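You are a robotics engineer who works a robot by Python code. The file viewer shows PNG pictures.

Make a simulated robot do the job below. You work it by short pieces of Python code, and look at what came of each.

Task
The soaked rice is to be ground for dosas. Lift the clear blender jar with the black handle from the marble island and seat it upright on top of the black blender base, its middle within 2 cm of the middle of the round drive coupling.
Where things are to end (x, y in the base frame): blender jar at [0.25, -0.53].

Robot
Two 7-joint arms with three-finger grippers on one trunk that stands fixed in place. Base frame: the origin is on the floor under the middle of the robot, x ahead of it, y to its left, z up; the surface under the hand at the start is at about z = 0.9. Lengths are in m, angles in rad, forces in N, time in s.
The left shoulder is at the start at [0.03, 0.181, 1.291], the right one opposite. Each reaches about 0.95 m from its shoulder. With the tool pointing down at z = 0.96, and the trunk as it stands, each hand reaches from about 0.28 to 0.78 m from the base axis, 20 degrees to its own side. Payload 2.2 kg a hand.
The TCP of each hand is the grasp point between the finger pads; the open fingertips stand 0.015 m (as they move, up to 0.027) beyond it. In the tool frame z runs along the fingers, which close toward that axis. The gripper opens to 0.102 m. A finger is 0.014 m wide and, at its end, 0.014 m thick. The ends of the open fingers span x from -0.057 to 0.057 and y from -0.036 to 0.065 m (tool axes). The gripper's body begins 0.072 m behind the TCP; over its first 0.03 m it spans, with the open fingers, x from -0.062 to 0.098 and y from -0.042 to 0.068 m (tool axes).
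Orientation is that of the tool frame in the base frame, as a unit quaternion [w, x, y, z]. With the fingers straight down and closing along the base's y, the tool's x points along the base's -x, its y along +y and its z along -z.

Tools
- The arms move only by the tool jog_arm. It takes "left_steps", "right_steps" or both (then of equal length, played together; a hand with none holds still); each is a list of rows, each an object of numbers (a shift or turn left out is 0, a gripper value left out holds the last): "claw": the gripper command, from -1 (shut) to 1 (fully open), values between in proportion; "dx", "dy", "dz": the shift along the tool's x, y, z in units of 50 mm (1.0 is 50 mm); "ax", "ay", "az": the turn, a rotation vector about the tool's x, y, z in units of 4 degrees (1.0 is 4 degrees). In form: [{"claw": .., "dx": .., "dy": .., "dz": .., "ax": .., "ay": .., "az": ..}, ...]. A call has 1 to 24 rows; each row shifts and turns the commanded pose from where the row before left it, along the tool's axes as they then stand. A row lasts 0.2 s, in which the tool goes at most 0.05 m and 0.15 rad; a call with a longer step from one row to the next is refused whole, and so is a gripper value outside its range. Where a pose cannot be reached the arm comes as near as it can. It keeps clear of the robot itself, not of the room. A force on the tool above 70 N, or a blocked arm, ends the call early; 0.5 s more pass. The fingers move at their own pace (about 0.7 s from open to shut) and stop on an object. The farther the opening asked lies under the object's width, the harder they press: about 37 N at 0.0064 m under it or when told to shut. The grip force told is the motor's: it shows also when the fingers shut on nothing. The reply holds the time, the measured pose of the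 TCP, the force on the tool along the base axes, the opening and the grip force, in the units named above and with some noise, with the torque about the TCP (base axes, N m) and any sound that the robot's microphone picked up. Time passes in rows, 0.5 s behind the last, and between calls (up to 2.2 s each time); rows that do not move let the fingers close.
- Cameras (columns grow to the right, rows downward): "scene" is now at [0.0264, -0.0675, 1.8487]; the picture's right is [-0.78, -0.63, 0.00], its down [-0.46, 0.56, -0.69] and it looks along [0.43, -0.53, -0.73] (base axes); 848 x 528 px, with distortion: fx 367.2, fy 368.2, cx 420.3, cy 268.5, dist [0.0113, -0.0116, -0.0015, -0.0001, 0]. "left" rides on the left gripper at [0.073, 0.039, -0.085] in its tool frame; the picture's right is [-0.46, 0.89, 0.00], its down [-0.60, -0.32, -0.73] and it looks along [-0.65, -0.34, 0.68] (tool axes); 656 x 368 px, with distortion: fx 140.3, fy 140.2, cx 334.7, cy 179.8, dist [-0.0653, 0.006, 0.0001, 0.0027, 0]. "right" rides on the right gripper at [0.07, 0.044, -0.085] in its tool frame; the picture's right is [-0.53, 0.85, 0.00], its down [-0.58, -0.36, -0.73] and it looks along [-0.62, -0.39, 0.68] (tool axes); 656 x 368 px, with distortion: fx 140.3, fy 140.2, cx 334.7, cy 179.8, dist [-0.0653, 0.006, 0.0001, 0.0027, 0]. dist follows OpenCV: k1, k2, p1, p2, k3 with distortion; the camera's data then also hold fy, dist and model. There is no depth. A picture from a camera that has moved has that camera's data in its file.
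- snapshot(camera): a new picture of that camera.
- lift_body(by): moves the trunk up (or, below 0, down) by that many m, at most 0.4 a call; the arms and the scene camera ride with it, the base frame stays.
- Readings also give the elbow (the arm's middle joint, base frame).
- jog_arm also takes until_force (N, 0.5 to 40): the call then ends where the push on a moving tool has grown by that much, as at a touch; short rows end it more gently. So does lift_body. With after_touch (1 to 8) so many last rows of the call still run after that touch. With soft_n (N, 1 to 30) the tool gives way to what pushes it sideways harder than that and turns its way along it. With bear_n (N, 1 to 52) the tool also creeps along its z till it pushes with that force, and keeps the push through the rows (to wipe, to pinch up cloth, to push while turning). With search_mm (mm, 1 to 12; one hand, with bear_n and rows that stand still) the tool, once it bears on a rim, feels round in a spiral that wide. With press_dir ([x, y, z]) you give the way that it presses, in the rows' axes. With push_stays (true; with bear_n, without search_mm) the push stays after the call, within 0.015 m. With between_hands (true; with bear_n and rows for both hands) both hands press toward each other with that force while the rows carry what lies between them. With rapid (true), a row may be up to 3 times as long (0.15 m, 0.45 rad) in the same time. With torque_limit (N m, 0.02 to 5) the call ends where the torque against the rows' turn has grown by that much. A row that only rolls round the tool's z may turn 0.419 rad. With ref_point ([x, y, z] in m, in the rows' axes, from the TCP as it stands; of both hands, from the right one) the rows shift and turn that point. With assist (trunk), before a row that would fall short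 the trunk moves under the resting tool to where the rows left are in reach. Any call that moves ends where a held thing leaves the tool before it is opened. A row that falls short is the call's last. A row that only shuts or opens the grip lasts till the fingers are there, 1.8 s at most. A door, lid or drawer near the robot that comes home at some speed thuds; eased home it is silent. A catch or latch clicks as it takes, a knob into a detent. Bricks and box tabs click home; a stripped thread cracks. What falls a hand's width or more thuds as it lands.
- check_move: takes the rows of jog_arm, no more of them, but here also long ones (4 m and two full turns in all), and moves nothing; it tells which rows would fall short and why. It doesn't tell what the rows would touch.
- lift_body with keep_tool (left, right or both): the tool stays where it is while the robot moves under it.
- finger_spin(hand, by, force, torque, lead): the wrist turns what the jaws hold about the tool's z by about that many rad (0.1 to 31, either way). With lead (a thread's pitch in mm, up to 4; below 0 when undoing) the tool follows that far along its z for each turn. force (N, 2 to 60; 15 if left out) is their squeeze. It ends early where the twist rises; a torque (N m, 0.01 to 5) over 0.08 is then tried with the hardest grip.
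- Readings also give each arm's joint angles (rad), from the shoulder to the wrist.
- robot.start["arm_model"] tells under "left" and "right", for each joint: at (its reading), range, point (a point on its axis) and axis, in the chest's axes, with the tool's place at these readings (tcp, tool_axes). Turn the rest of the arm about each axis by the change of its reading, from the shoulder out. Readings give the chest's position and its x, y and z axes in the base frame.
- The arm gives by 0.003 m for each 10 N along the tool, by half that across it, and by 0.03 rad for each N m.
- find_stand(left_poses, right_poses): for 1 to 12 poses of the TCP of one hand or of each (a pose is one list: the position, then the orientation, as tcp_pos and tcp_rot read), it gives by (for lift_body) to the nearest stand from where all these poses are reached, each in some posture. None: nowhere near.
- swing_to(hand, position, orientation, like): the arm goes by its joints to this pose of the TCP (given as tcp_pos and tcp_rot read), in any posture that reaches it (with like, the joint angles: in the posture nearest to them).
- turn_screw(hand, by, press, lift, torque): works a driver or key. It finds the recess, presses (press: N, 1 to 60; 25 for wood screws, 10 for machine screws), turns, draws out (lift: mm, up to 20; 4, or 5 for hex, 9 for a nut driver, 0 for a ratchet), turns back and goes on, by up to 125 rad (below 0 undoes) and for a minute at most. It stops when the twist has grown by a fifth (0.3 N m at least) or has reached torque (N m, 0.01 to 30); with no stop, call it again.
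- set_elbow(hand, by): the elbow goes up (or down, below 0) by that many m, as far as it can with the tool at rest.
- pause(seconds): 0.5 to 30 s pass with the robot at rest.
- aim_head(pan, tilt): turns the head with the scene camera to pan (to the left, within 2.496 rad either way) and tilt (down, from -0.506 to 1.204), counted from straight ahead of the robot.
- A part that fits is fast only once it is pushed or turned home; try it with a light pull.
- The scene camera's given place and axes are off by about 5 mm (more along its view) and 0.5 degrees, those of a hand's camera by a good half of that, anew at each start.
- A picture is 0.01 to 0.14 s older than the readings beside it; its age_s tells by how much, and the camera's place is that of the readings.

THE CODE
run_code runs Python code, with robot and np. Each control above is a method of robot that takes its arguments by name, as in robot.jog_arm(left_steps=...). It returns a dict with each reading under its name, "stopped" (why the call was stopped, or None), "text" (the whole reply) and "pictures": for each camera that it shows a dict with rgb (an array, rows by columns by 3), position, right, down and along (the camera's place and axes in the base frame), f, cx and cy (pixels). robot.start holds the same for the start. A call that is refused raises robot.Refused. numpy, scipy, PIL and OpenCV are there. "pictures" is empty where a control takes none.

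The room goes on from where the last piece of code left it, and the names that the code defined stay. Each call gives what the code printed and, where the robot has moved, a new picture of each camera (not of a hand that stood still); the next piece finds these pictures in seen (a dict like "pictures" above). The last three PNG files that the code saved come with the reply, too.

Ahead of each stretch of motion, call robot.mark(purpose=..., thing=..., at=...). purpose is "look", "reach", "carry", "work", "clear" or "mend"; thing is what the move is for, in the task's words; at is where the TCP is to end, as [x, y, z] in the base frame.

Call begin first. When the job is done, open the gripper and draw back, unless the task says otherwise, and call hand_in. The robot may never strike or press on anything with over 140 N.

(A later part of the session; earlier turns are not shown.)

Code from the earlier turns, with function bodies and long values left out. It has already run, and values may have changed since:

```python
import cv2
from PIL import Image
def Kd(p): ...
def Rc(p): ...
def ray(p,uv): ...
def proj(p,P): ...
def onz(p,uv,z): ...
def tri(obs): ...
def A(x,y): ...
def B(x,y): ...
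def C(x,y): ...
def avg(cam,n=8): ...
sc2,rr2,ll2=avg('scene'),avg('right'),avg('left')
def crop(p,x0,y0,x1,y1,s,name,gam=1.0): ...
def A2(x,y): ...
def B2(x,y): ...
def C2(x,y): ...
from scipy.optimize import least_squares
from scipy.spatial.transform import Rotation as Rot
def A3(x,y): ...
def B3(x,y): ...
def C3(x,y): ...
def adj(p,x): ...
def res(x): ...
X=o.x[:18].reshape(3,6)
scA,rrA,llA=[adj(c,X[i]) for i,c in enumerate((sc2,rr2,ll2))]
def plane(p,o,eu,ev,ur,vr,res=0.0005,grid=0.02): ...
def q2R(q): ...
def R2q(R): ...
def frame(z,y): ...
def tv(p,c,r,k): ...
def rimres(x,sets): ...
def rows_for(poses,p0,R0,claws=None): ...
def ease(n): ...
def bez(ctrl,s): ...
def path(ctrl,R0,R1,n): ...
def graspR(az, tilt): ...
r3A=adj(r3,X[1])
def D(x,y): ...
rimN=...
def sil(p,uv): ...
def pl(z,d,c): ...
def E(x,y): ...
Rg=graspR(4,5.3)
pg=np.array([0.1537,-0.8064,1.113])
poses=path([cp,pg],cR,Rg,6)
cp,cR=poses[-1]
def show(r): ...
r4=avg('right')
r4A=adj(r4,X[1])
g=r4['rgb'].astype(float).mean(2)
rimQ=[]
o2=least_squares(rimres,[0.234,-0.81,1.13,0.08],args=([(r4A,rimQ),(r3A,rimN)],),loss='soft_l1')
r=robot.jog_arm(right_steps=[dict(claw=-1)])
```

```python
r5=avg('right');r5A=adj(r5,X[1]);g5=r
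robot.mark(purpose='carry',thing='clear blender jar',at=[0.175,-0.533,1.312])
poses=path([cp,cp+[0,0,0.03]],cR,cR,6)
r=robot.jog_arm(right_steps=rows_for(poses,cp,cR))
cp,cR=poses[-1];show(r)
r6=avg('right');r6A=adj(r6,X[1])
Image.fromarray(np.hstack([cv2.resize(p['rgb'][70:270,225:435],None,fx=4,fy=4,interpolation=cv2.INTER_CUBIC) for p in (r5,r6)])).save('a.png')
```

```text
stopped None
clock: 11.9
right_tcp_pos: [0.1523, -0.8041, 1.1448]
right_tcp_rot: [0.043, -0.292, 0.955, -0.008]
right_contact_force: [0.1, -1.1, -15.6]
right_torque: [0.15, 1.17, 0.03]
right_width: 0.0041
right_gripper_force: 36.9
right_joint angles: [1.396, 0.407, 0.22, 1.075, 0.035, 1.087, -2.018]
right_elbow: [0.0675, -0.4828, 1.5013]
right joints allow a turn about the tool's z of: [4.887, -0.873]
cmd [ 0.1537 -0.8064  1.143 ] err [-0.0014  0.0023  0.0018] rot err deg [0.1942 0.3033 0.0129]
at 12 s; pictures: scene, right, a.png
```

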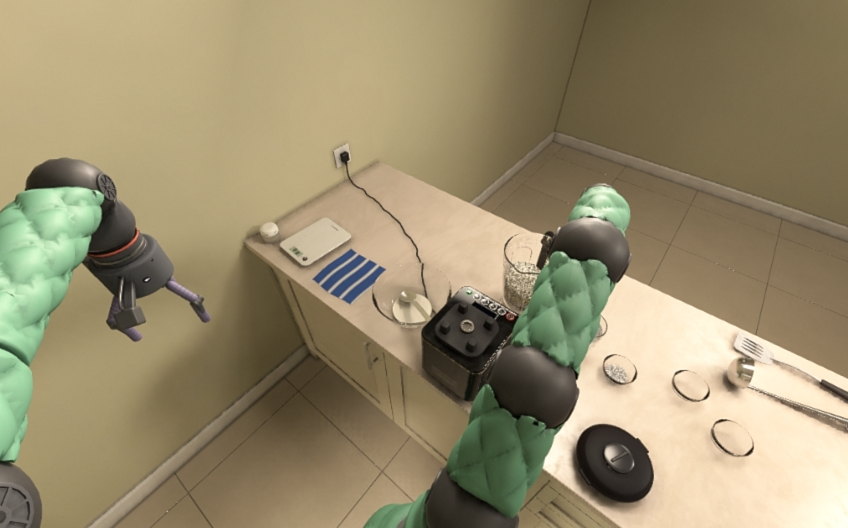

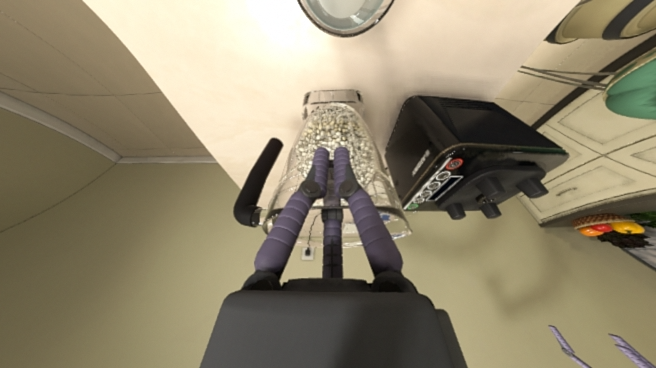

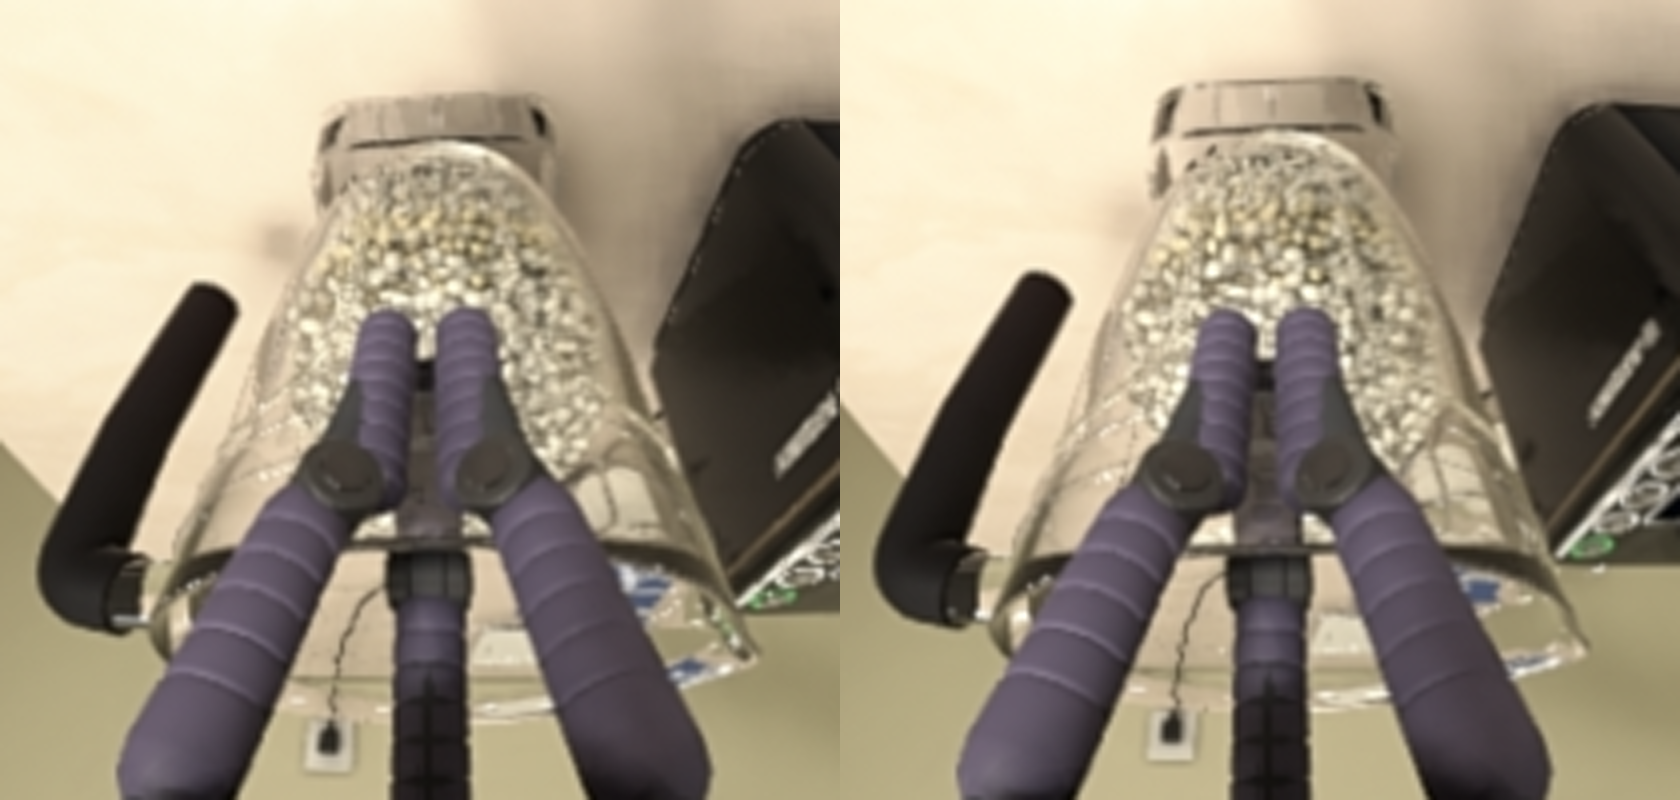

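```python
def F(x,y): return np.array([225+x/4-.5,70+y/4-.5])
def track(pa,pb,uv,h=5,s=8,k=8):
    def up(p,c,hh):
        g=p['rgb'].astype(np.float32).mean(2)
        xs=c[0]+np.arange(-hh*k,hh*k+1)/k;ys=c[1]+np.arange(-hh*k,hh*k+1)/k
        return cv2.remap(g,*[a.astype(np.float32) for a in np.meshgrid(xs,ys)],cv2.INTER_CUBIC)
    m=cv2.matchTemplate(up(pb,uv,h+s),up(pa,uv,h),cv2.TM_CCOEFF_NORMED);_,v,_,l=cv2.minMaxLoc(m)
    return np.array(l)/k-s,v
feat={'footL':F(335,130),'footR':F(538,115),'htip':F(212,298),'htop':F(100,600),'spout':F(752,655),'rice':F(440,240),'rimL':F(195,565),'rimR':F(640,555)}
r7=avg('right');r7A=adj(r7,X[1])
for n,u in feat.items(): print(n,track(r5,r6,u),track(r5,r7,u))
print('htip',tri([(r3A,D(195,425)),(r5A,F(210,305))]))
def onx(p,uv,x):
    o,v=ray(p,uv); return o+v*(x-o[0])/v[0]
print(onz(r5A,F(440,95),0.9),onx(r5A,F(440,137),0.174),onx(r5A,F(752,655),0.226),onx(r5A,F(100,600),0.238),onx(r5A,F(212,298),0.238))
print(robot.pause.__doc__)
```

```text
footL (array([-0.75, -7.  ]), 0.8940955996513367) (array([-0.75 , -7.125]), 0.8922345042228699)
footR (array([-1. , -4.5]), 0.9707674384117126) (array([-1.   , -4.375]), 0.9652107357978821)
htip (array([-1.75 , -2.875]), 0.9991030693054199) (array([-1.75 , -2.875]), 0.9989795684814453)
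htop (array([-0.875, -1.625]), 0.8334378004074097) (array([-1.   , -1.625]), 0.8008826971054077)
spout (array([-3.75, -3.25]), 0.5614389181137085) (array([-3.75, -3.25]), 0.5807109475135803)
rice (array([-0.5 , -1.75]), 0.8138276934623718) (array([-0.5 , -1.75]), 0.8195725679397583)
rimL (array([-1.   ,  0.875]), 0.9416881203651428) (array([-1.   ,  0.875]), 0.9449495077133179)
rimR (array([1.625, 1.125]), 0.9486972689628601) (array([1.875, 1.125]), 0.9541304707527161)
htip (array([ 0.2313, -0.9073,  0.984 ]), [array([0.1, 0.1]), array([-0.1, -0.1])])
[ 0.1705 -0.8019  0.9   ] [ 0.174  -0.8019  0.9376] [ 0.226  -0.7097  1.1433] [ 0.238  -0.9116  1.1235] [ 0.238  -0.9113  0.9707]
None
at 13 s; pictures: none, as the robot has not moved
```

```python
Tg_p,Tg_R=np.array(g5['right_tcp_pos']),q2R(g5['right_tcp_rot'])
# jar points in the world as it stood when gripped
JP={'footR':onz(r5A,feat['footR'],0.915),'footM':onz(r5A,F(440,95),0.9),'htip':onx(r5A,feat['htip'],0.2313),'htop':onx(r5A,feat['htop'],0.236),'spout':onx(r5A,feat['spout'],0.226),'rimL':onz(r5A,feat['rimL'],1.145)}
disp={'footR':(-1,-4.4),'footM':(-1,-4.1),'htip':(-1.75,-2.875),'htop':(-.9,-1.6),'spout':(-2.5,-1.5),'rimL':(-1,.875)}
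def fitj(disp):
    def f(x):
        Rr=Rot.from_rotvec(x[:3]).as_matrix();out=[]
        for n,P in JP.items():
            if n in disp: out+=list(proj(r5A,Tg_p+x[3:]+Rr@(P-Tg_p))[0]-proj(r5A,P)[0]-disp[n])
        return np.r_[out,x[3:]/0.001]
    o=least_squares(f,np.zeros(6),loss='soft_l1');return o
o=fitj(disp);print(np.degrees(o.x[:3]),o.x[3:],np.round(o.fun,1))
slipR=Rot.from_rotvec(o.x[:3]).as_matrix();slipt=o.x[3:]
J0=np.array([0.231,-0.802,0.90]);JR0=Rot.from_euler('z',4,degrees=True).as_matrix()
# jar in the tool frame
Jt_p=Tg_R.T@(slipt+slipR@(J0-Tg_p));Jt_R=Tg_R.T@slipR@JR0
mp,mR=np.array(r['right_tcp_pos']),q2R(r['right_tcp_rot'])
print('foot now',mp+mR@Jt_p,np.degrees(Rot.from_matrix(mR@Jt_R).as_rotvec()))
Rend=Jt_R.T
pend=np.array([0.2525,-0.532,1.145])-Rend@Jt_p
print(pend)
ctrl=[cp,cp+[0,0,0.22],cp+[0.003,-0.02,0.33],pend+[-0.005,-0.12,0.04],pend+[0,0,0.045],pend]
poses=path(ctrl,cR,Rend,24)
rows=rows_for(poses,cp,cR)
for (p,R),w in zip(poses,rows): print(np.round(p+R@Jt_p,3),round(np.linalg.norm([w['dx'],w['dy'],w['dz']]),2))
print(robot.check_move(right_steps=rows)['text'])
```

```text
[-0.3744  1.9918 -0.5533] [-0.0001 -0.0007  0.0004] [ 0.4  0.6 -0.1 -0.2 -0.1 -0.2  0.   0.   0.1 -0.3  0.3 -0.1 -0.1 -0.7
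  0.4]
foot now [ 0.2194 -0.805   0.9277] [-0.3315  2.5845  3.2286]
[ 0.1758 -0.5283  1.3588]
[ 0.222 -0.808  0.934] 0.16
[ 0.222 -0.808  0.945] 0.22
[ 0.222 -0.808  0.959] 0.28
[ 0.223 -0.808  0.976] 0.34
[ 0.223 -0.809  0.996] 0.39
[ 0.224 -0.809  1.018] 0.44
[ 0.224 -0.808  1.042] 0.48
[ 0.225 -0.807  1.068] 0.52
[ 0.226 -0.804  1.095] 0.55
[ 0.228 -0.797  1.123] 0.57
[ 0.23  -0.786  1.15 ] 0.59
[ 0.232 -0.766  1.173] 0.59
[ 0.235 -0.74   1.187] 0.59
[ 0.238 -0.712  1.193] 0.59
[ 0.24  -0.683  1.195] 0.57
[ 0.243 -0.656  1.193] 0.55
[ 0.245 -0.63   1.19 ] 0.52
[ 0.247 -0.607  1.186] 0.48
[ 0.249 -0.586  1.181] 0.44
[ 0.25  -0.567  1.175] 0.39
[ 0.251 -0.552  1.169] 0.34
[ 0.252 -0.54   1.161] 0.28
[ 0.252 -0.534  1.153] 0.22
[ 0.252 -0.532  1.145] 0.16
every row is in reach
at 13 s; pictures: scene
```

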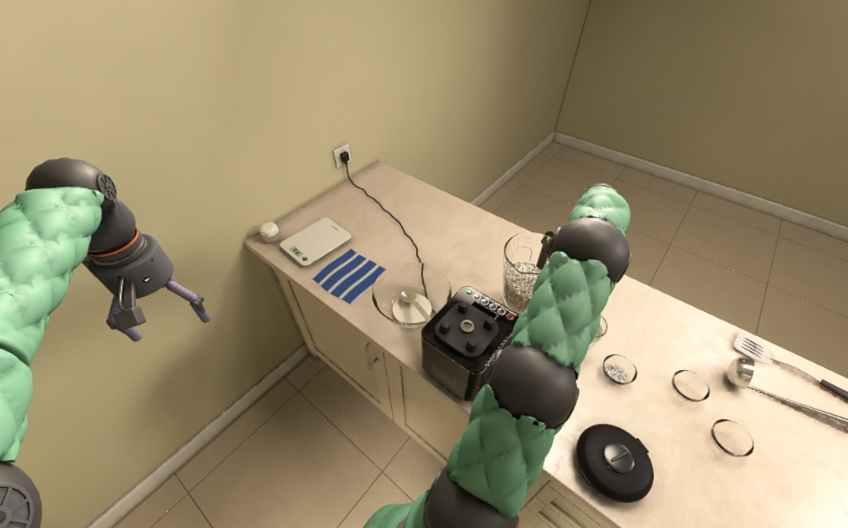

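```python
r=robot.jog_arm(right_steps=rows)
cp,cR=poses[-1];show(r)
r8=avg('right');r8A=adj(r8,X[1]);s8=avg('scene');s8A=adj(s8,X[0])
crop(r8,250,45,420,215,6,'a.png',0.7)
crop(s8,400,190,560,380,6,'b.png',0.8)
for n,u in feat.items(): print(n,track(r6,r8,u))
```

```text
stopped None
clock: 19.1
right_tcp_pos: [0.175, -0.5264, 1.3595]
right_tcp_rot: [0.068, -0.262, 0.963, -0.012]
right_contact_force: [-0.6, 0.2, -16.9]
right_torque: [0.17, 1.27, -0.02]
right_width: 0.0041
right_gripper_force: 36.8
right_joint angles: [1.112, -0.494, 0.236, 1.817, -0.024, 1.216, -1.663]
right_elbow: [-0.0138, -0.2212, 1.6555]
right joints allow a turn about the tool's z of: [4.538, -1.222]
cmd [ 0.1758 -0.5283  1.3588] err [-0.0008  0.0019  0.0007] rot err deg [ 0.2219 -0.2794 -0.3157]
footL (array([5.5, 8. ]), 0.6448994874954224)
footR (array([ 4.75, -3.  ]), 0.7604938745498657)
htip (array([ 0.   , -0.125]), 0.9983206987380981)
htop (array([ 0.375, -5.75 ]), 0.6784611344337463)
spout (array([-7.25 ,  0.125]), 0.7718366384506226)
rice (array([-0.25 ,  0.125]), 0.9394916296005249)
rimL (array([0.25, 0.  ]), 0.9470336437225342)
rimR (array([-1.375,  0.   ]), 0.9584497213363647)
at 19 s; pictures: scene, right, a.png, b.png
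```

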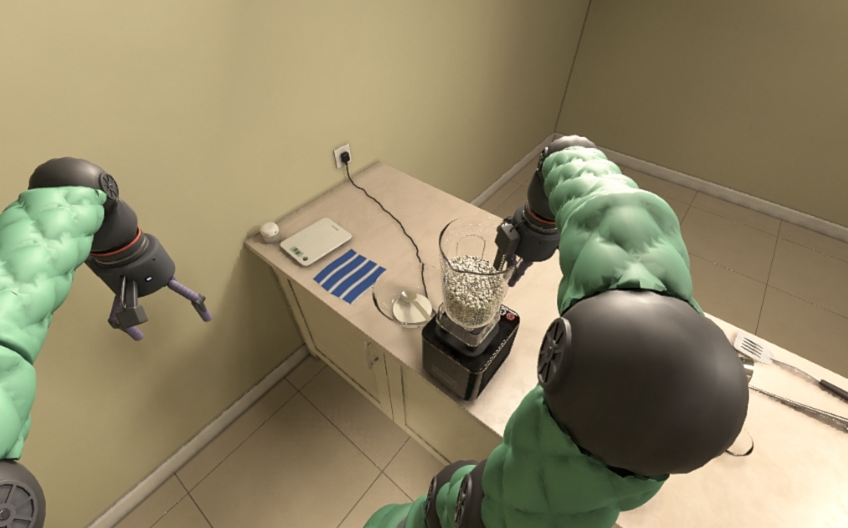

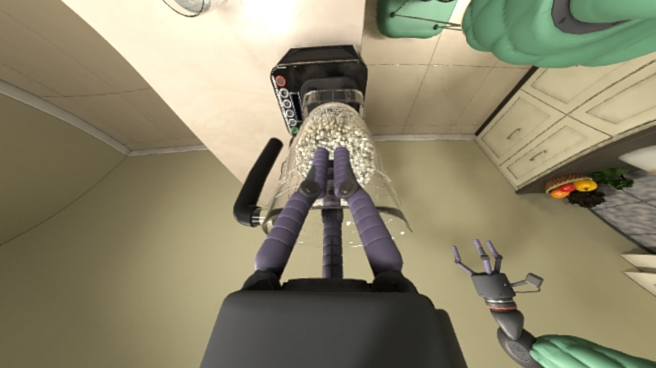

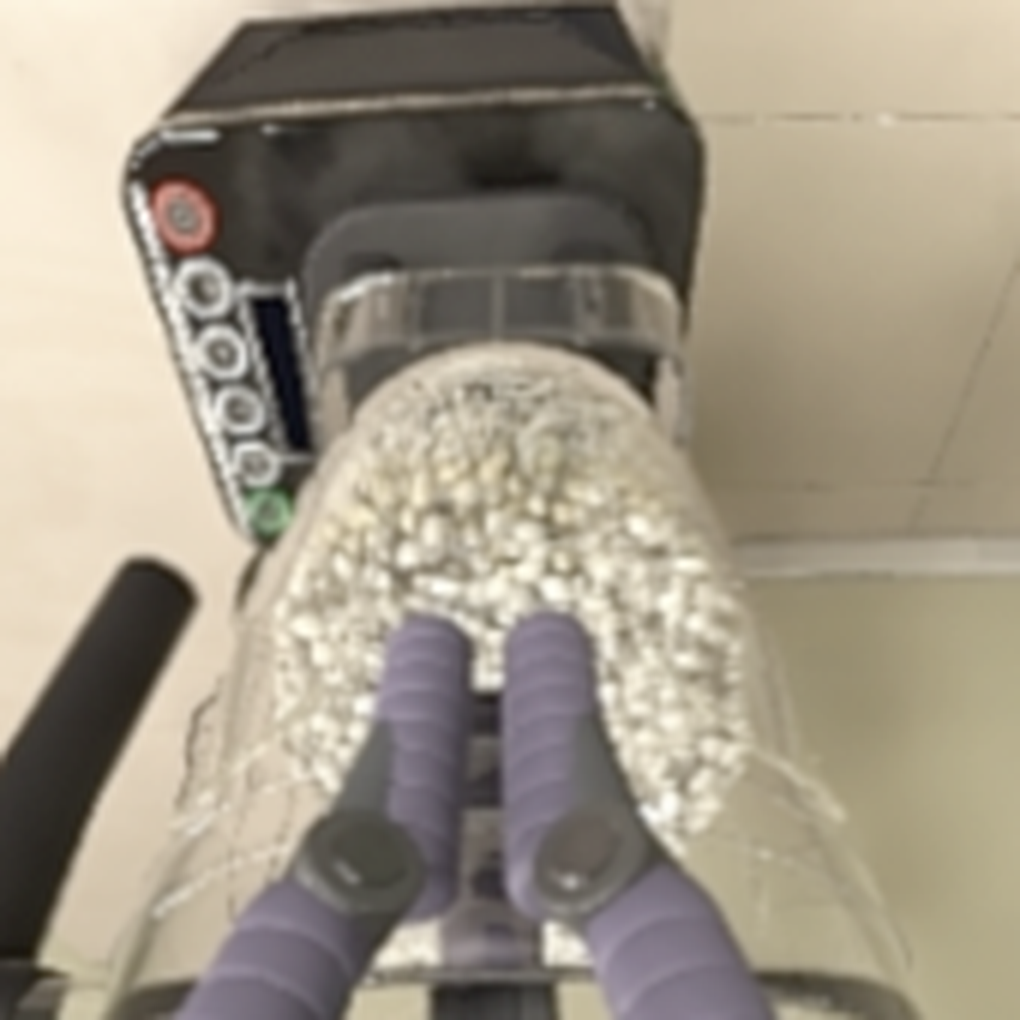

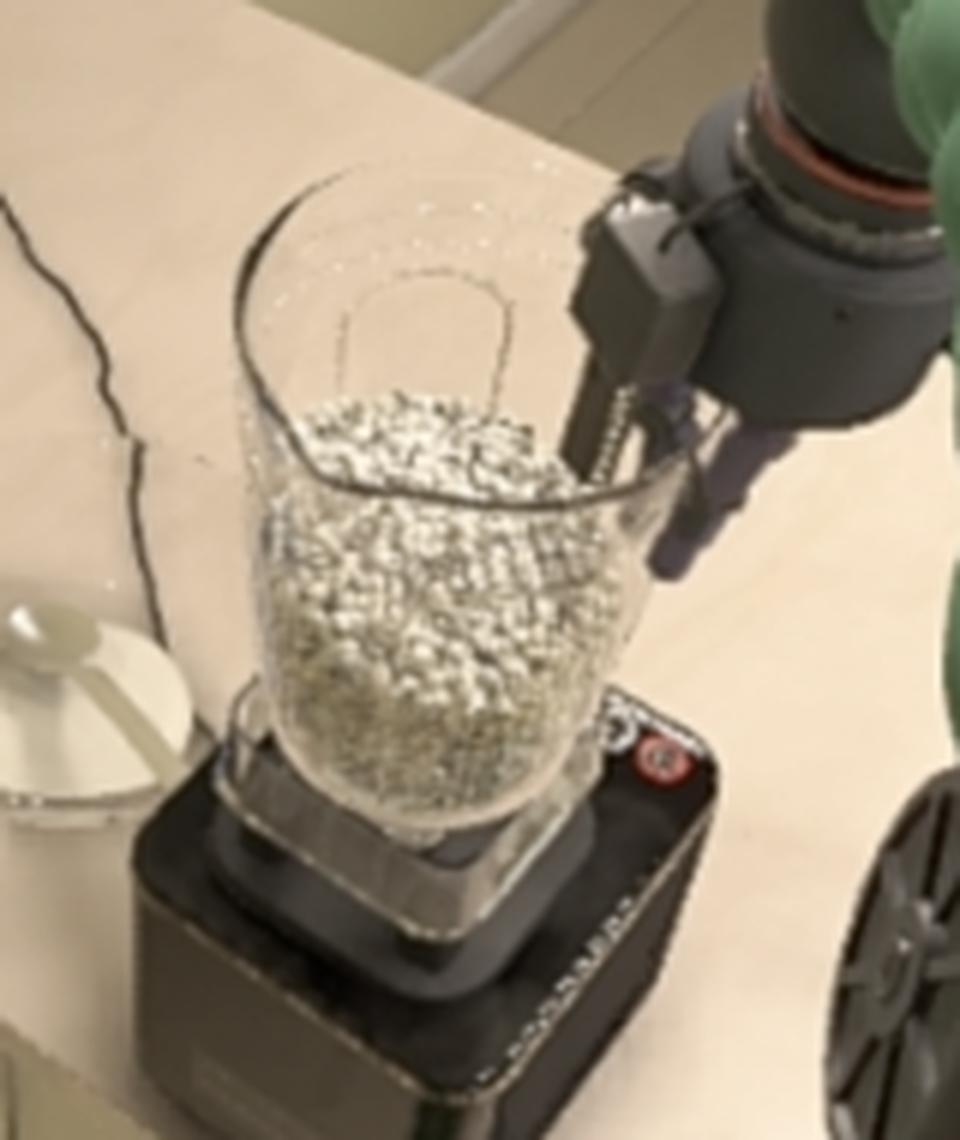

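```python
mp,mR=np.array(r['right_tcp_pos']),q2R(r['right_tcp_rot'])
print('foot now',mp+mR@Jt_p,np.degrees(Rot.from_matrix(mR@Jt_R).as_rotvec()))
def pv(p,z): return plane(p,(0,0,z),(1,0,0),(0,1,0),(0.15,0.35),(-0.65,-0.43),res=0.0004,grid=0.02)
def gm(p,g=0.65):
    q=dict(p);q['rgb']=(255*(p['rgb']/255.)**g).astype(np.uint8);return q
Image.fromarray(np.vstack([np.hstack([pv(gm(s8A),1.146),pv(gm(s8A),1.098),pv(gm(scA),1.098)]),np.hstack([pv(gm(r8A),1.146),pv(gm(r8A),1.098),pv(gm(rrA),1.098)])])).save('a.png')
```

```text
foot now [ 0.2527 -0.5297  1.146 ] [ 0.2219 -0.2794 -0.3157]
at 19 s; pictures: a.png
```

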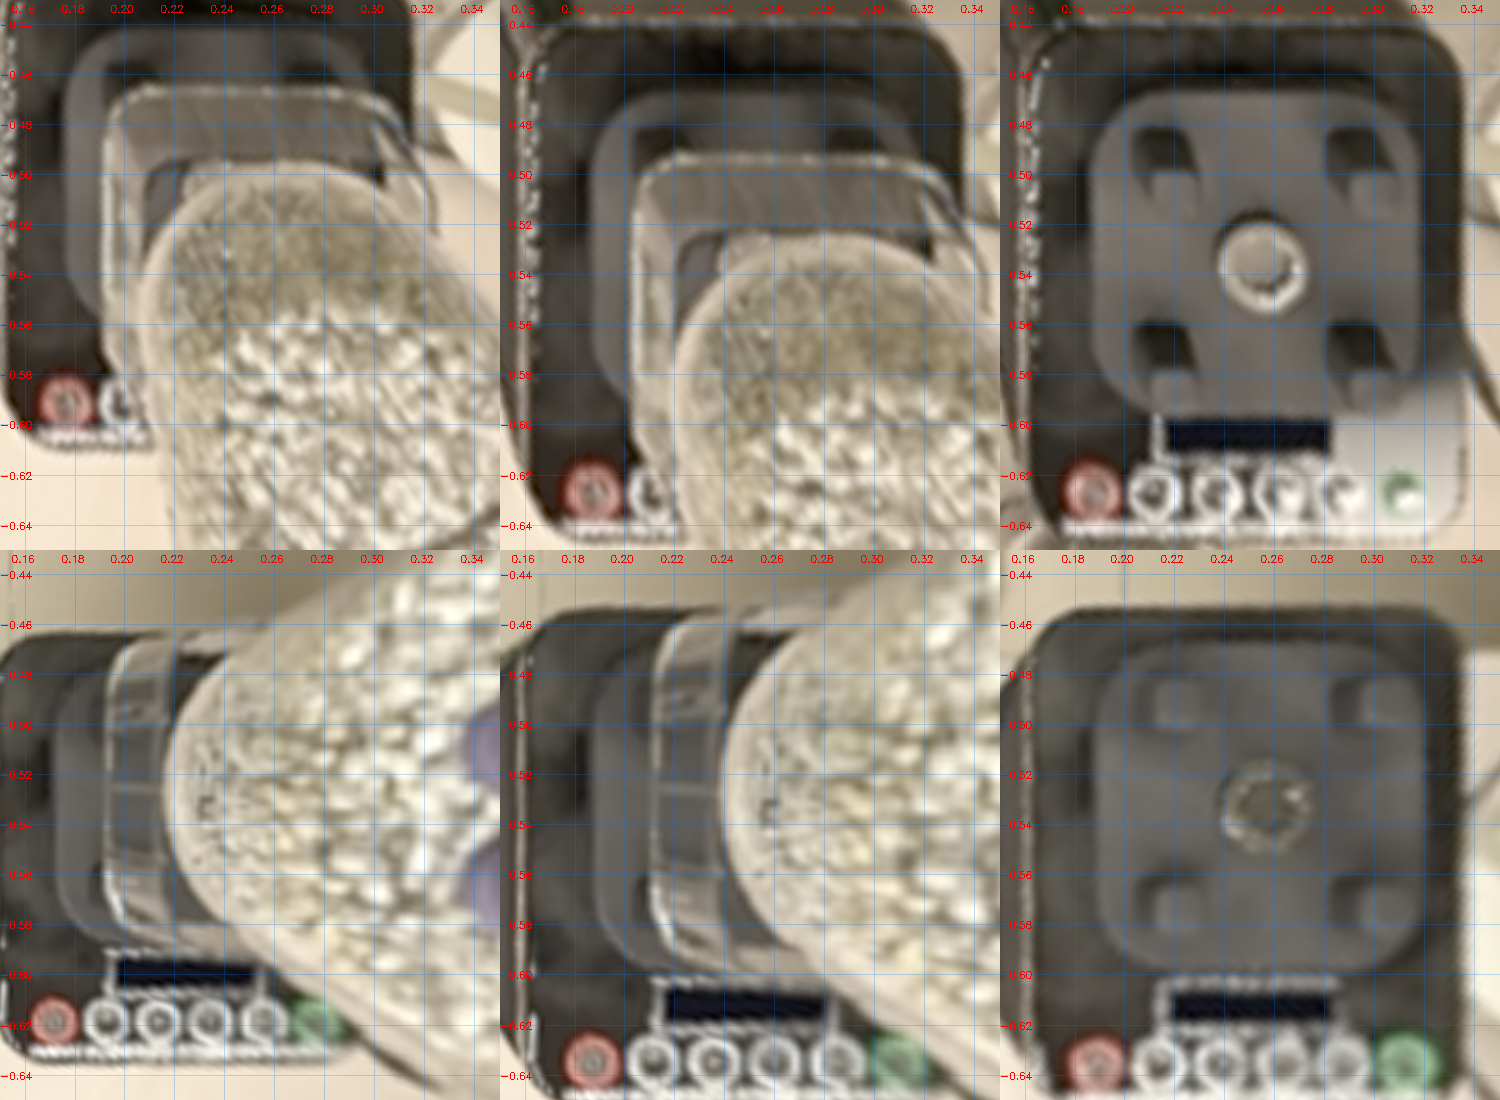

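```python
dz=np.cumsum([.003,.004,.004,.004]+[.003]*8+[.0016]*12);dy=np.r_[-.0018,-.004,-.0053,-.0055,[-.0055]*20]
poses=[(cp+[0,y,-z],cR) for y,z in zip(dy,dz)]
robot.mark(purpose='carry',thing='clear blender jar',at=(cp+[0,-.0055,-.048]).tolist())
r=robot.jog_arm(right_steps=rows_for(poses,cp,cR),until_force=9)
cp,cR=poses[-1];show(r)
mp,mR=np.array(r['right_tcp_pos']),q2R(r['right_tcp_rot'])
print('foot now',mp+mR@Jt_p,np.degrees(Rot.from_matrix(mR@Jt_R).as_rotvec()))
r9=avg('right');r9A=adj(r9,X[1]);s9=avg('scene');s9A=adj(s9,X[0])
crop(r9,250,45,420,215,6,'a.png',0.7)
crop(s9,400,200,560,390,6,'b.png',0.8)
Image.fromarray(np.hstack([pv(gm(s9A),1.098),pv(gm(r9A),1.098)])).save('c.png')
for n,u in feat.items(): print(n,track(r8,r9,u))
```

```text
stopped stopped in row 22 (right hand): the force on the tool changed by as much as was asked; the commanded pose now lies on the row's line, as far along as the tool got
clock: 24.1
right_tcp_pos: [0.1743, -0.5312, 1.3118]
right_tcp_rot: [0.069, -0.262, 0.962, -0.013]
right_contact_force: [1.2, 1.0, -11.6]
right_torque: [0.07, 1.13, 0.01]
right_width: 0.0041
right_gripper_force: 37.2
right_joint angles: [1.152, -0.478, 0.293, 1.871, -0.005, 1.084, -1.709]
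right_elbow: [-0.005, -0.23, 1.6515]
right joints allow a turn about the tool's z of: [4.538, -1.222]
stopped in row 22 (right hand): the force on the tool changed by as much as was asked; the commanded pose now lies on the row's line, as far along as the tool got
cmd [ 0.1758 -0.5338  1.3006] err [-0.0015  0.0026  0.0112] rot err deg [ 0.1407 -0.4278 -0.2916]
foot now [ 0.2525 -0.5347  1.0985] [ 0.1407 -0.4278 -0.2916]
footL (array([0.   , 0.125]), 0.9551292061805725)
footR (array([0., 0.]), 0.9640308022499084)
htip (array([0.125, 0.125]), 0.9993222951889038)
htop (array([0.125, 0.125]), 0.9403582215309143)
spout (array([0.25 , 0.125]), 0.9907847046852112)
rice (array([0.125, 0.   ]), 0.9812765121459961)
rimL (array([0., 0.]), 0.9963687658309937)
rimR (array([-0.125,  0.   ]), 0.9959547519683838)
at 24 s; pictures: scene, right, a.png, b.png, c.png
```

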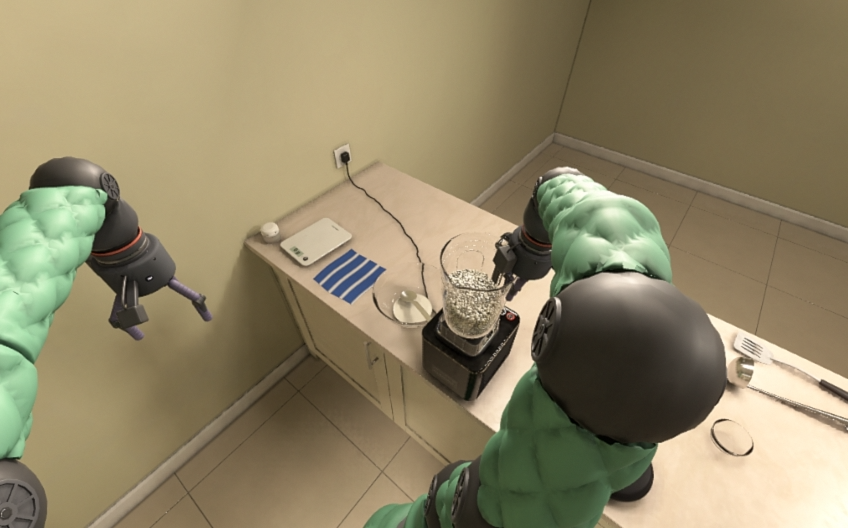

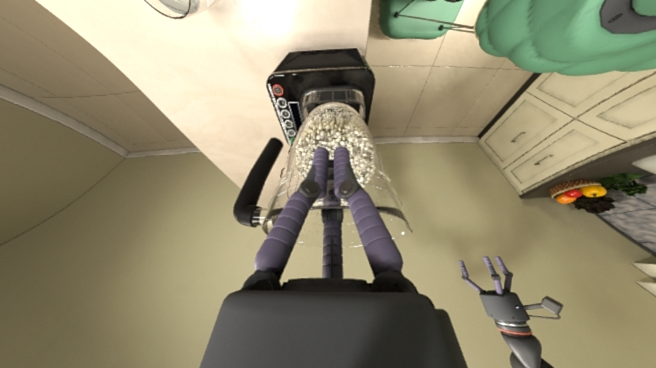

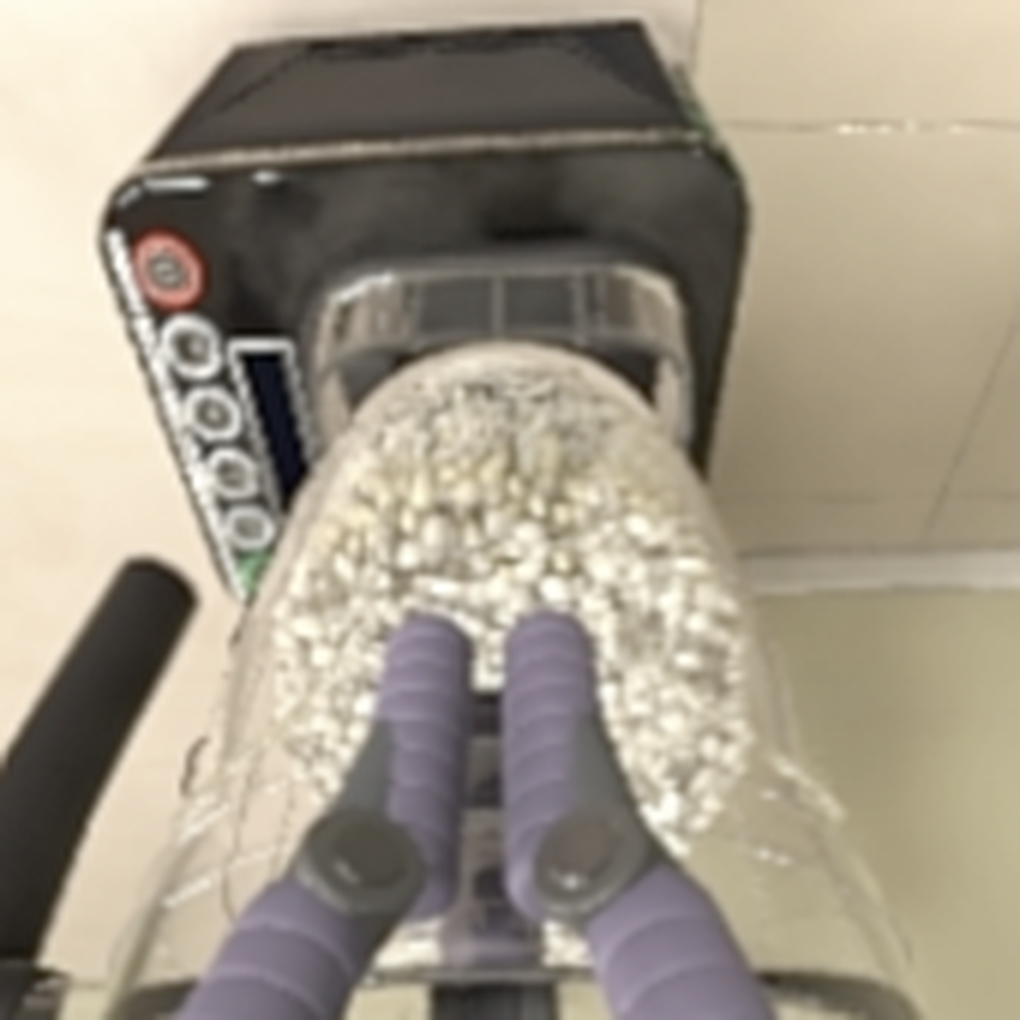

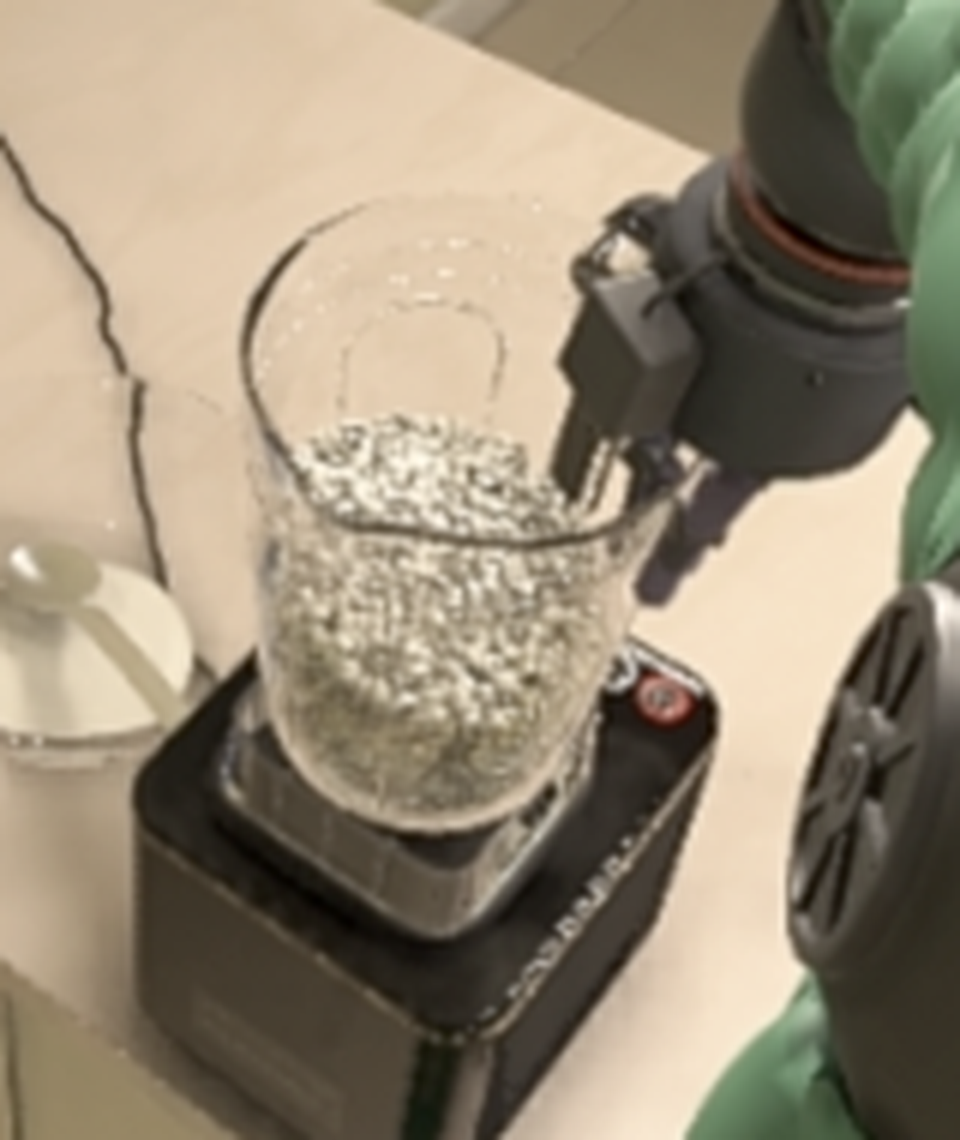

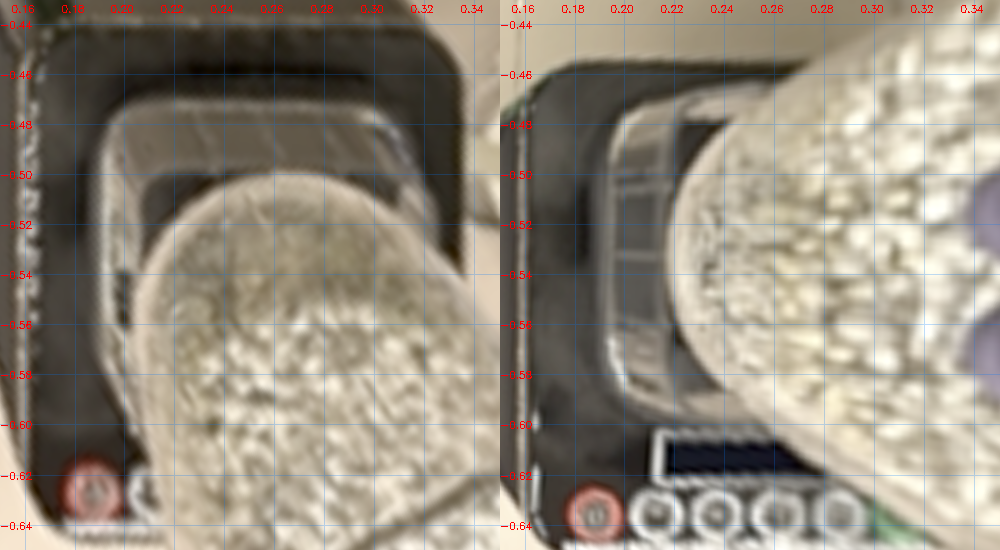

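```python
d=cR.T@np.array([0,0,-0.0015])/0.05
row=dict(dx=float(d[0]),dy=float(d[1]),dz=float(d[2]))
r=robot.jog_arm(right_steps=[row,row])
print(r['right_tcp_pos'],r['right_contact_force'],r['right_torque'],r['stopped'])
if r['right_tcp_pos'][2]>1.3085 and r['right_contact_force'][2]>-9:
    robot.mark(purpose='clear',thing='clear blender jar',at=[0.13,-0.53,1.45])
    r=robot.jog_arm(right_steps=[dict(claw=-0.85),dict(claw=-0.65),dict(claw=-0.35),dict(claw=-0.05)])
    show(r)
```

```text
[0.1748, -0.5307, 1.3118] [-0.6, 0.4, -6.4] [0.01, 1.16, -0.05] None
stopped None
clock: 27.9
right_tcp_pos: [0.1722, -0.5313, 1.3121]
right_tcp_rot: [0.067, -0.262, 0.963, -0.014]
right_contact_force: [0.1, -0.3, -0.2]
right_mean force: [0.23, 0.05, -1.83]
right_torque: [-0.01, 0.01, 0.01]
right_width: 0.0462
right_gripper_force: 0.1
right_joint angles: [1.154, -0.476, 0.295, 1.871, -0.009, 1.084, -1.709]
right_elbow: [0.0, -0.2342, 1.6546]
right joints allow a turn about the tool's z of: [4.712, -1.222]
cmd [ 0.1758 -0.5338  1.3006] err [-0.0036  0.0025  0.0115] rot err deg [-0.0288 -0.2299 -0.3322]
at 28 s; pictures: scene, right
```

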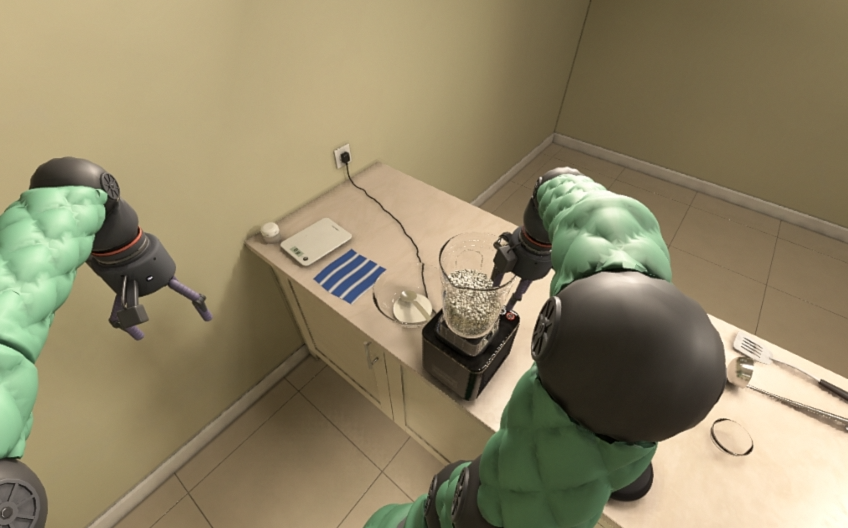

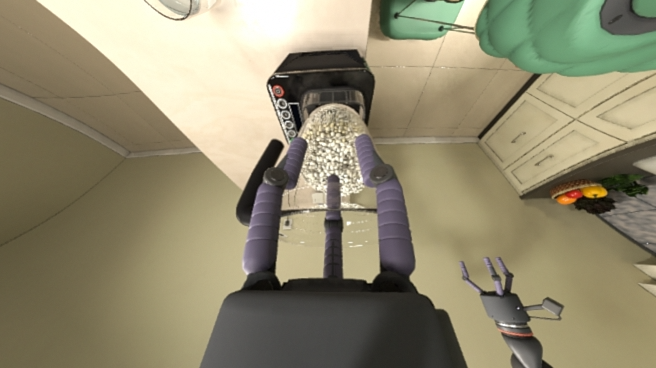

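```python
cp,cR=np.array(r['right_tcp_pos']),q2R(r['right_tcp_rot'])
pe=np.array([0.125,-0.54,1.455])
poses=path([cp,cp-cR[:,2]*0.07,cp-cR[:,2]*0.12,pe],cR,cR,8)
rows=rows_for(poses,cp,cR,np.linspace(0.05,1,8))
chk=robot.check_move(right_steps=rows)['text'];print(chk)
if 'every row' in chk:
    robot.mark(purpose='clear',thing='clear blender jar',at=pe.tolist())
    r=robot.jog_arm(right_steps=rows);cp,cR=poses[-1];show(r)
    r10=avg('right');r10A=adj(r10,X[1]);s10=avg('scene');s10A=adj(s10,X[0])
    crop(s10,400,200,560,390,6,'a.png',0.8)
    Image.fromarray(np.vstack([np.hstack([pv(gm(s10A),1.098),pv(gm(r10A),1.098)]),np.hstack([pv(gm(s10A,1),1.341),pv(gm(r10A,1),1.341)])])).save('b.png')
    Image.fromarray(np.vstack([sc2['rgb'],s10['rgb']])).save('c.png')
```

```text
every row is in reach
stopped None
clock: 30.0
right_tcp_pos: [0.128, -0.5398, 1.4503]
right_tcp_rot: [0.066, -0.262, 0.963, -0.015]
right_contact_force: [-0.1, 0.4, -1.0]
right_torque: [0.02, 0.02, 0.01]
right_width: 0.0996
right_gripper_force: 0.0
right_joint angles: [1.269, -0.459, 0.119, 1.632, 0.031, 1.482, -1.822]
right_elbow: [-0.0033, -0.2082, 1.6621]
right joints allow a turn about the tool's z of: [4.712, -1.047]
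cmd [ 0.125 -0.54   1.455] err [ 0.003   0.0002 -0.0047] rot err deg [-0.1403  0.0803 -0.0093]
at 30 s; pictures: scene, right, a.png, b.png, c.png
```

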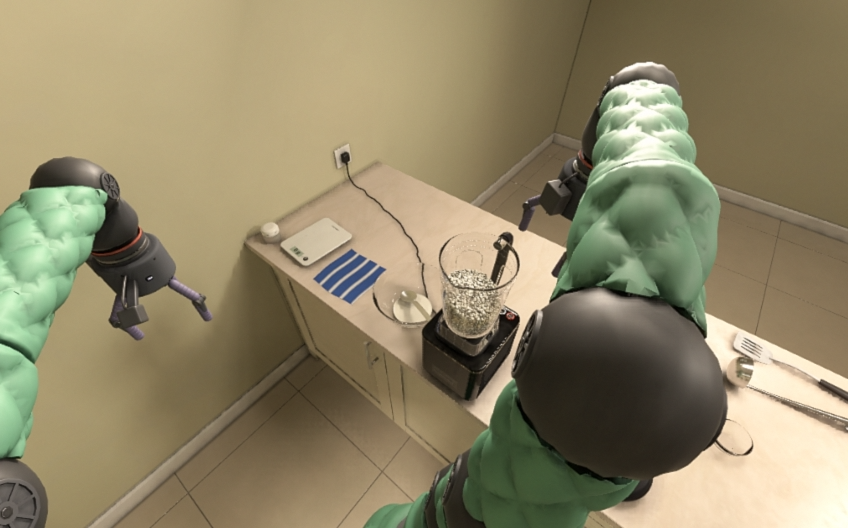

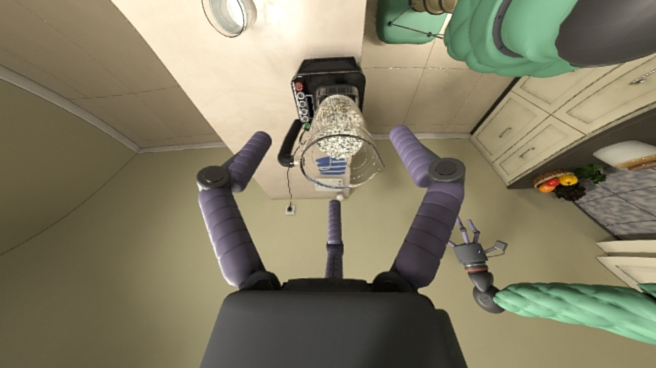

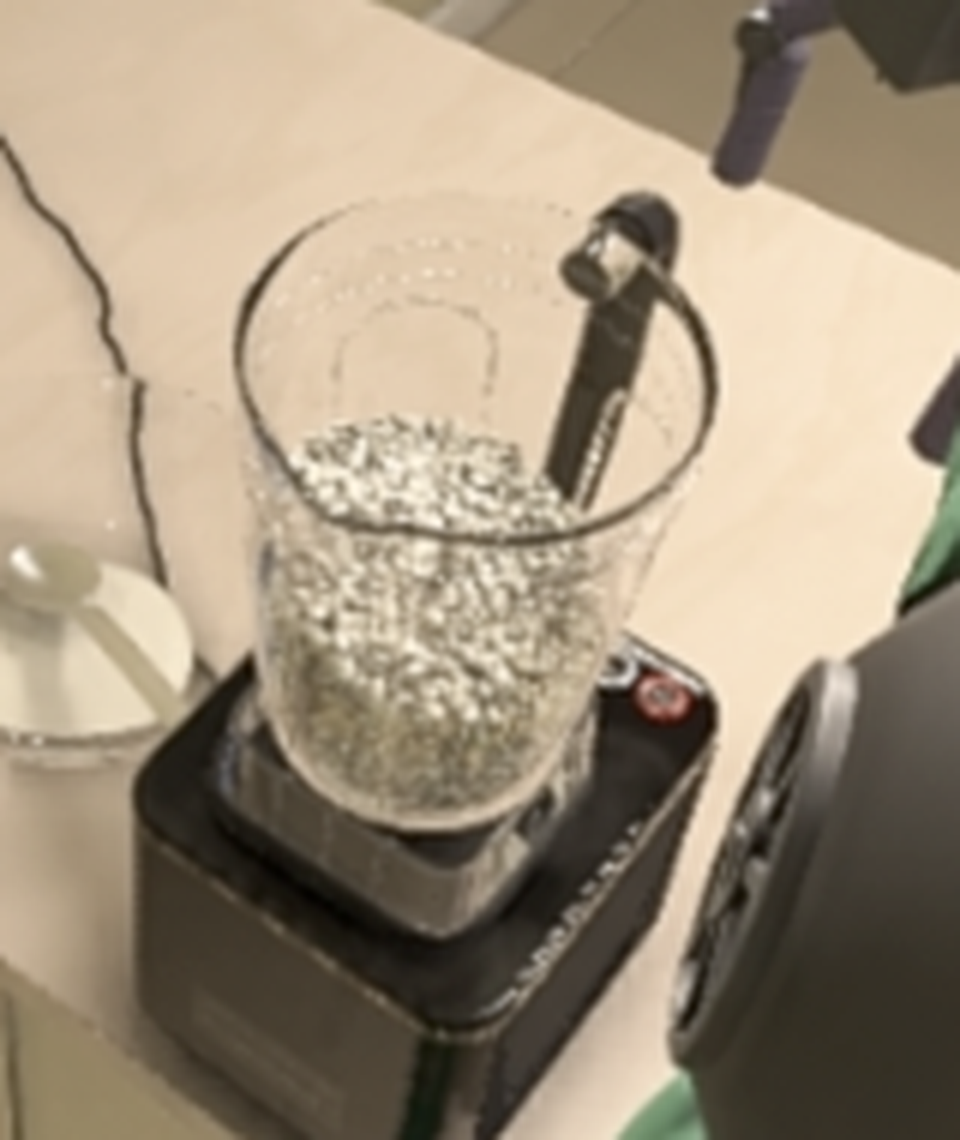

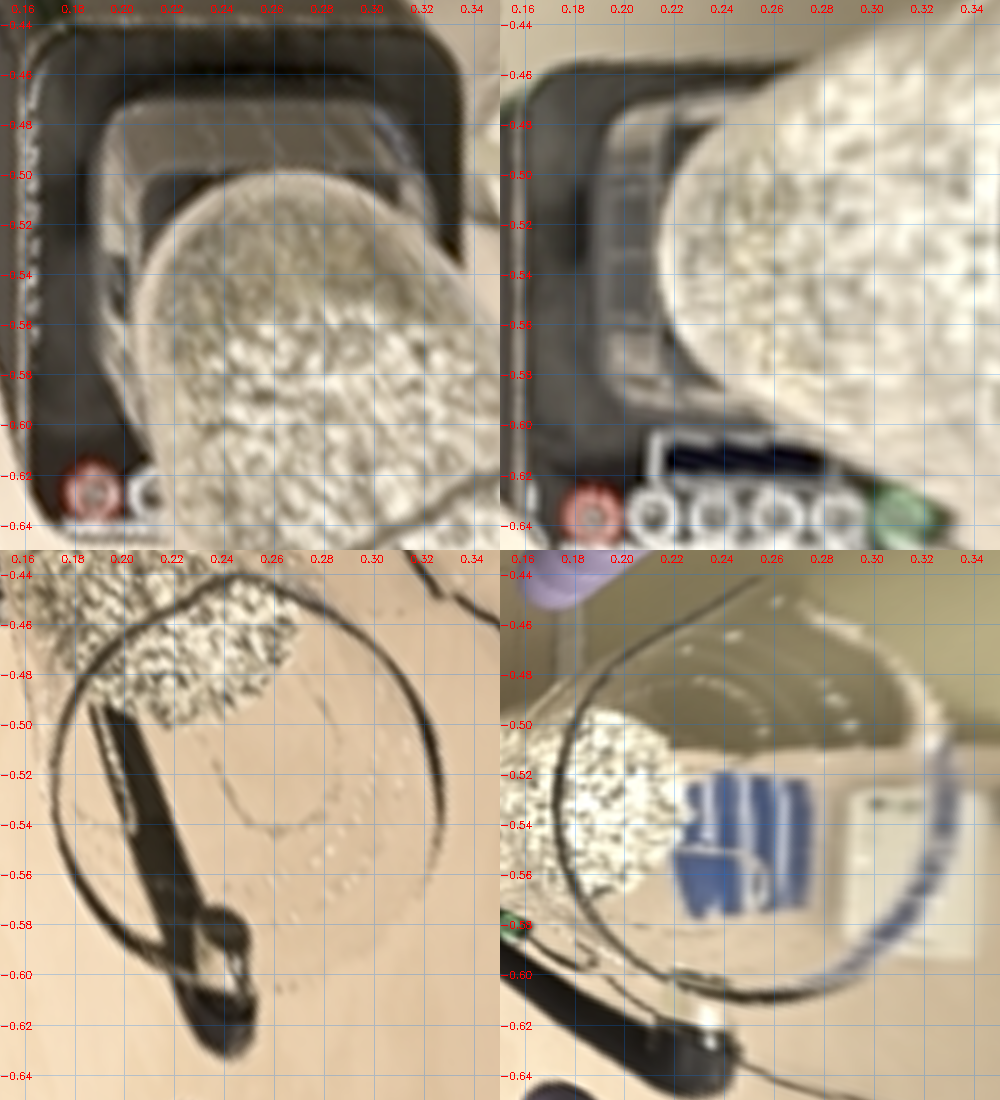

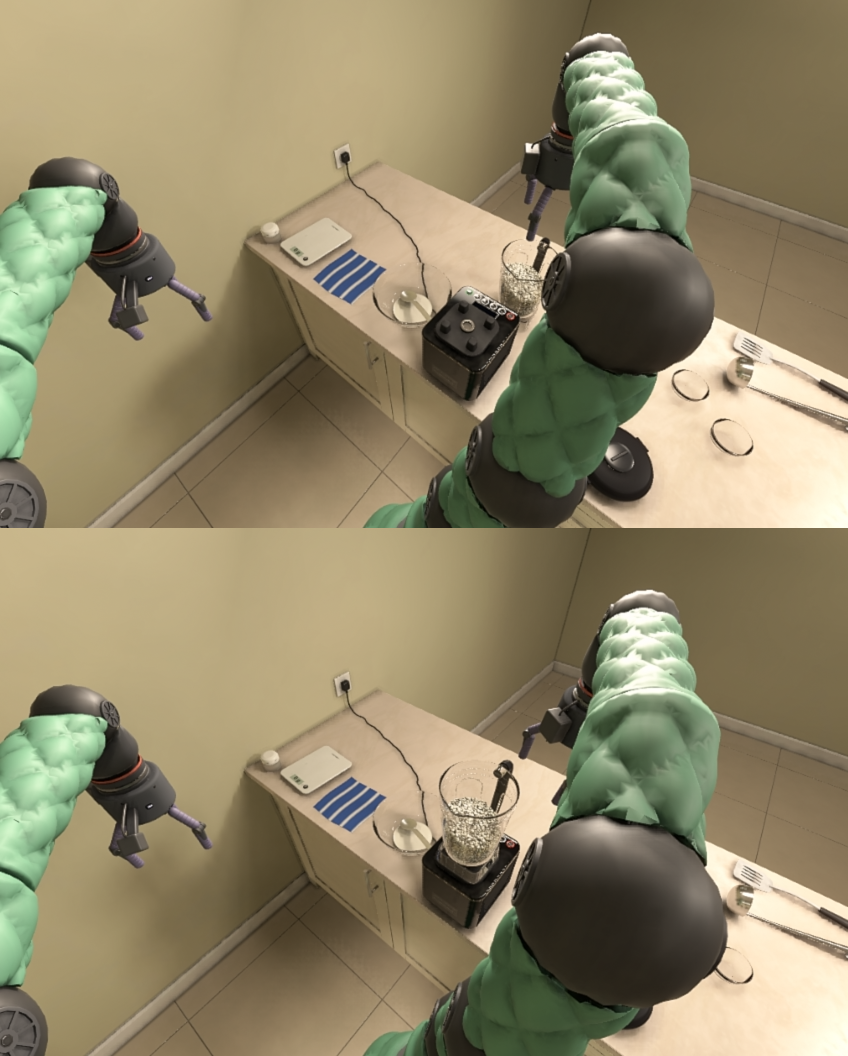

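Request:
hand_in()

```text
Handed in.
```

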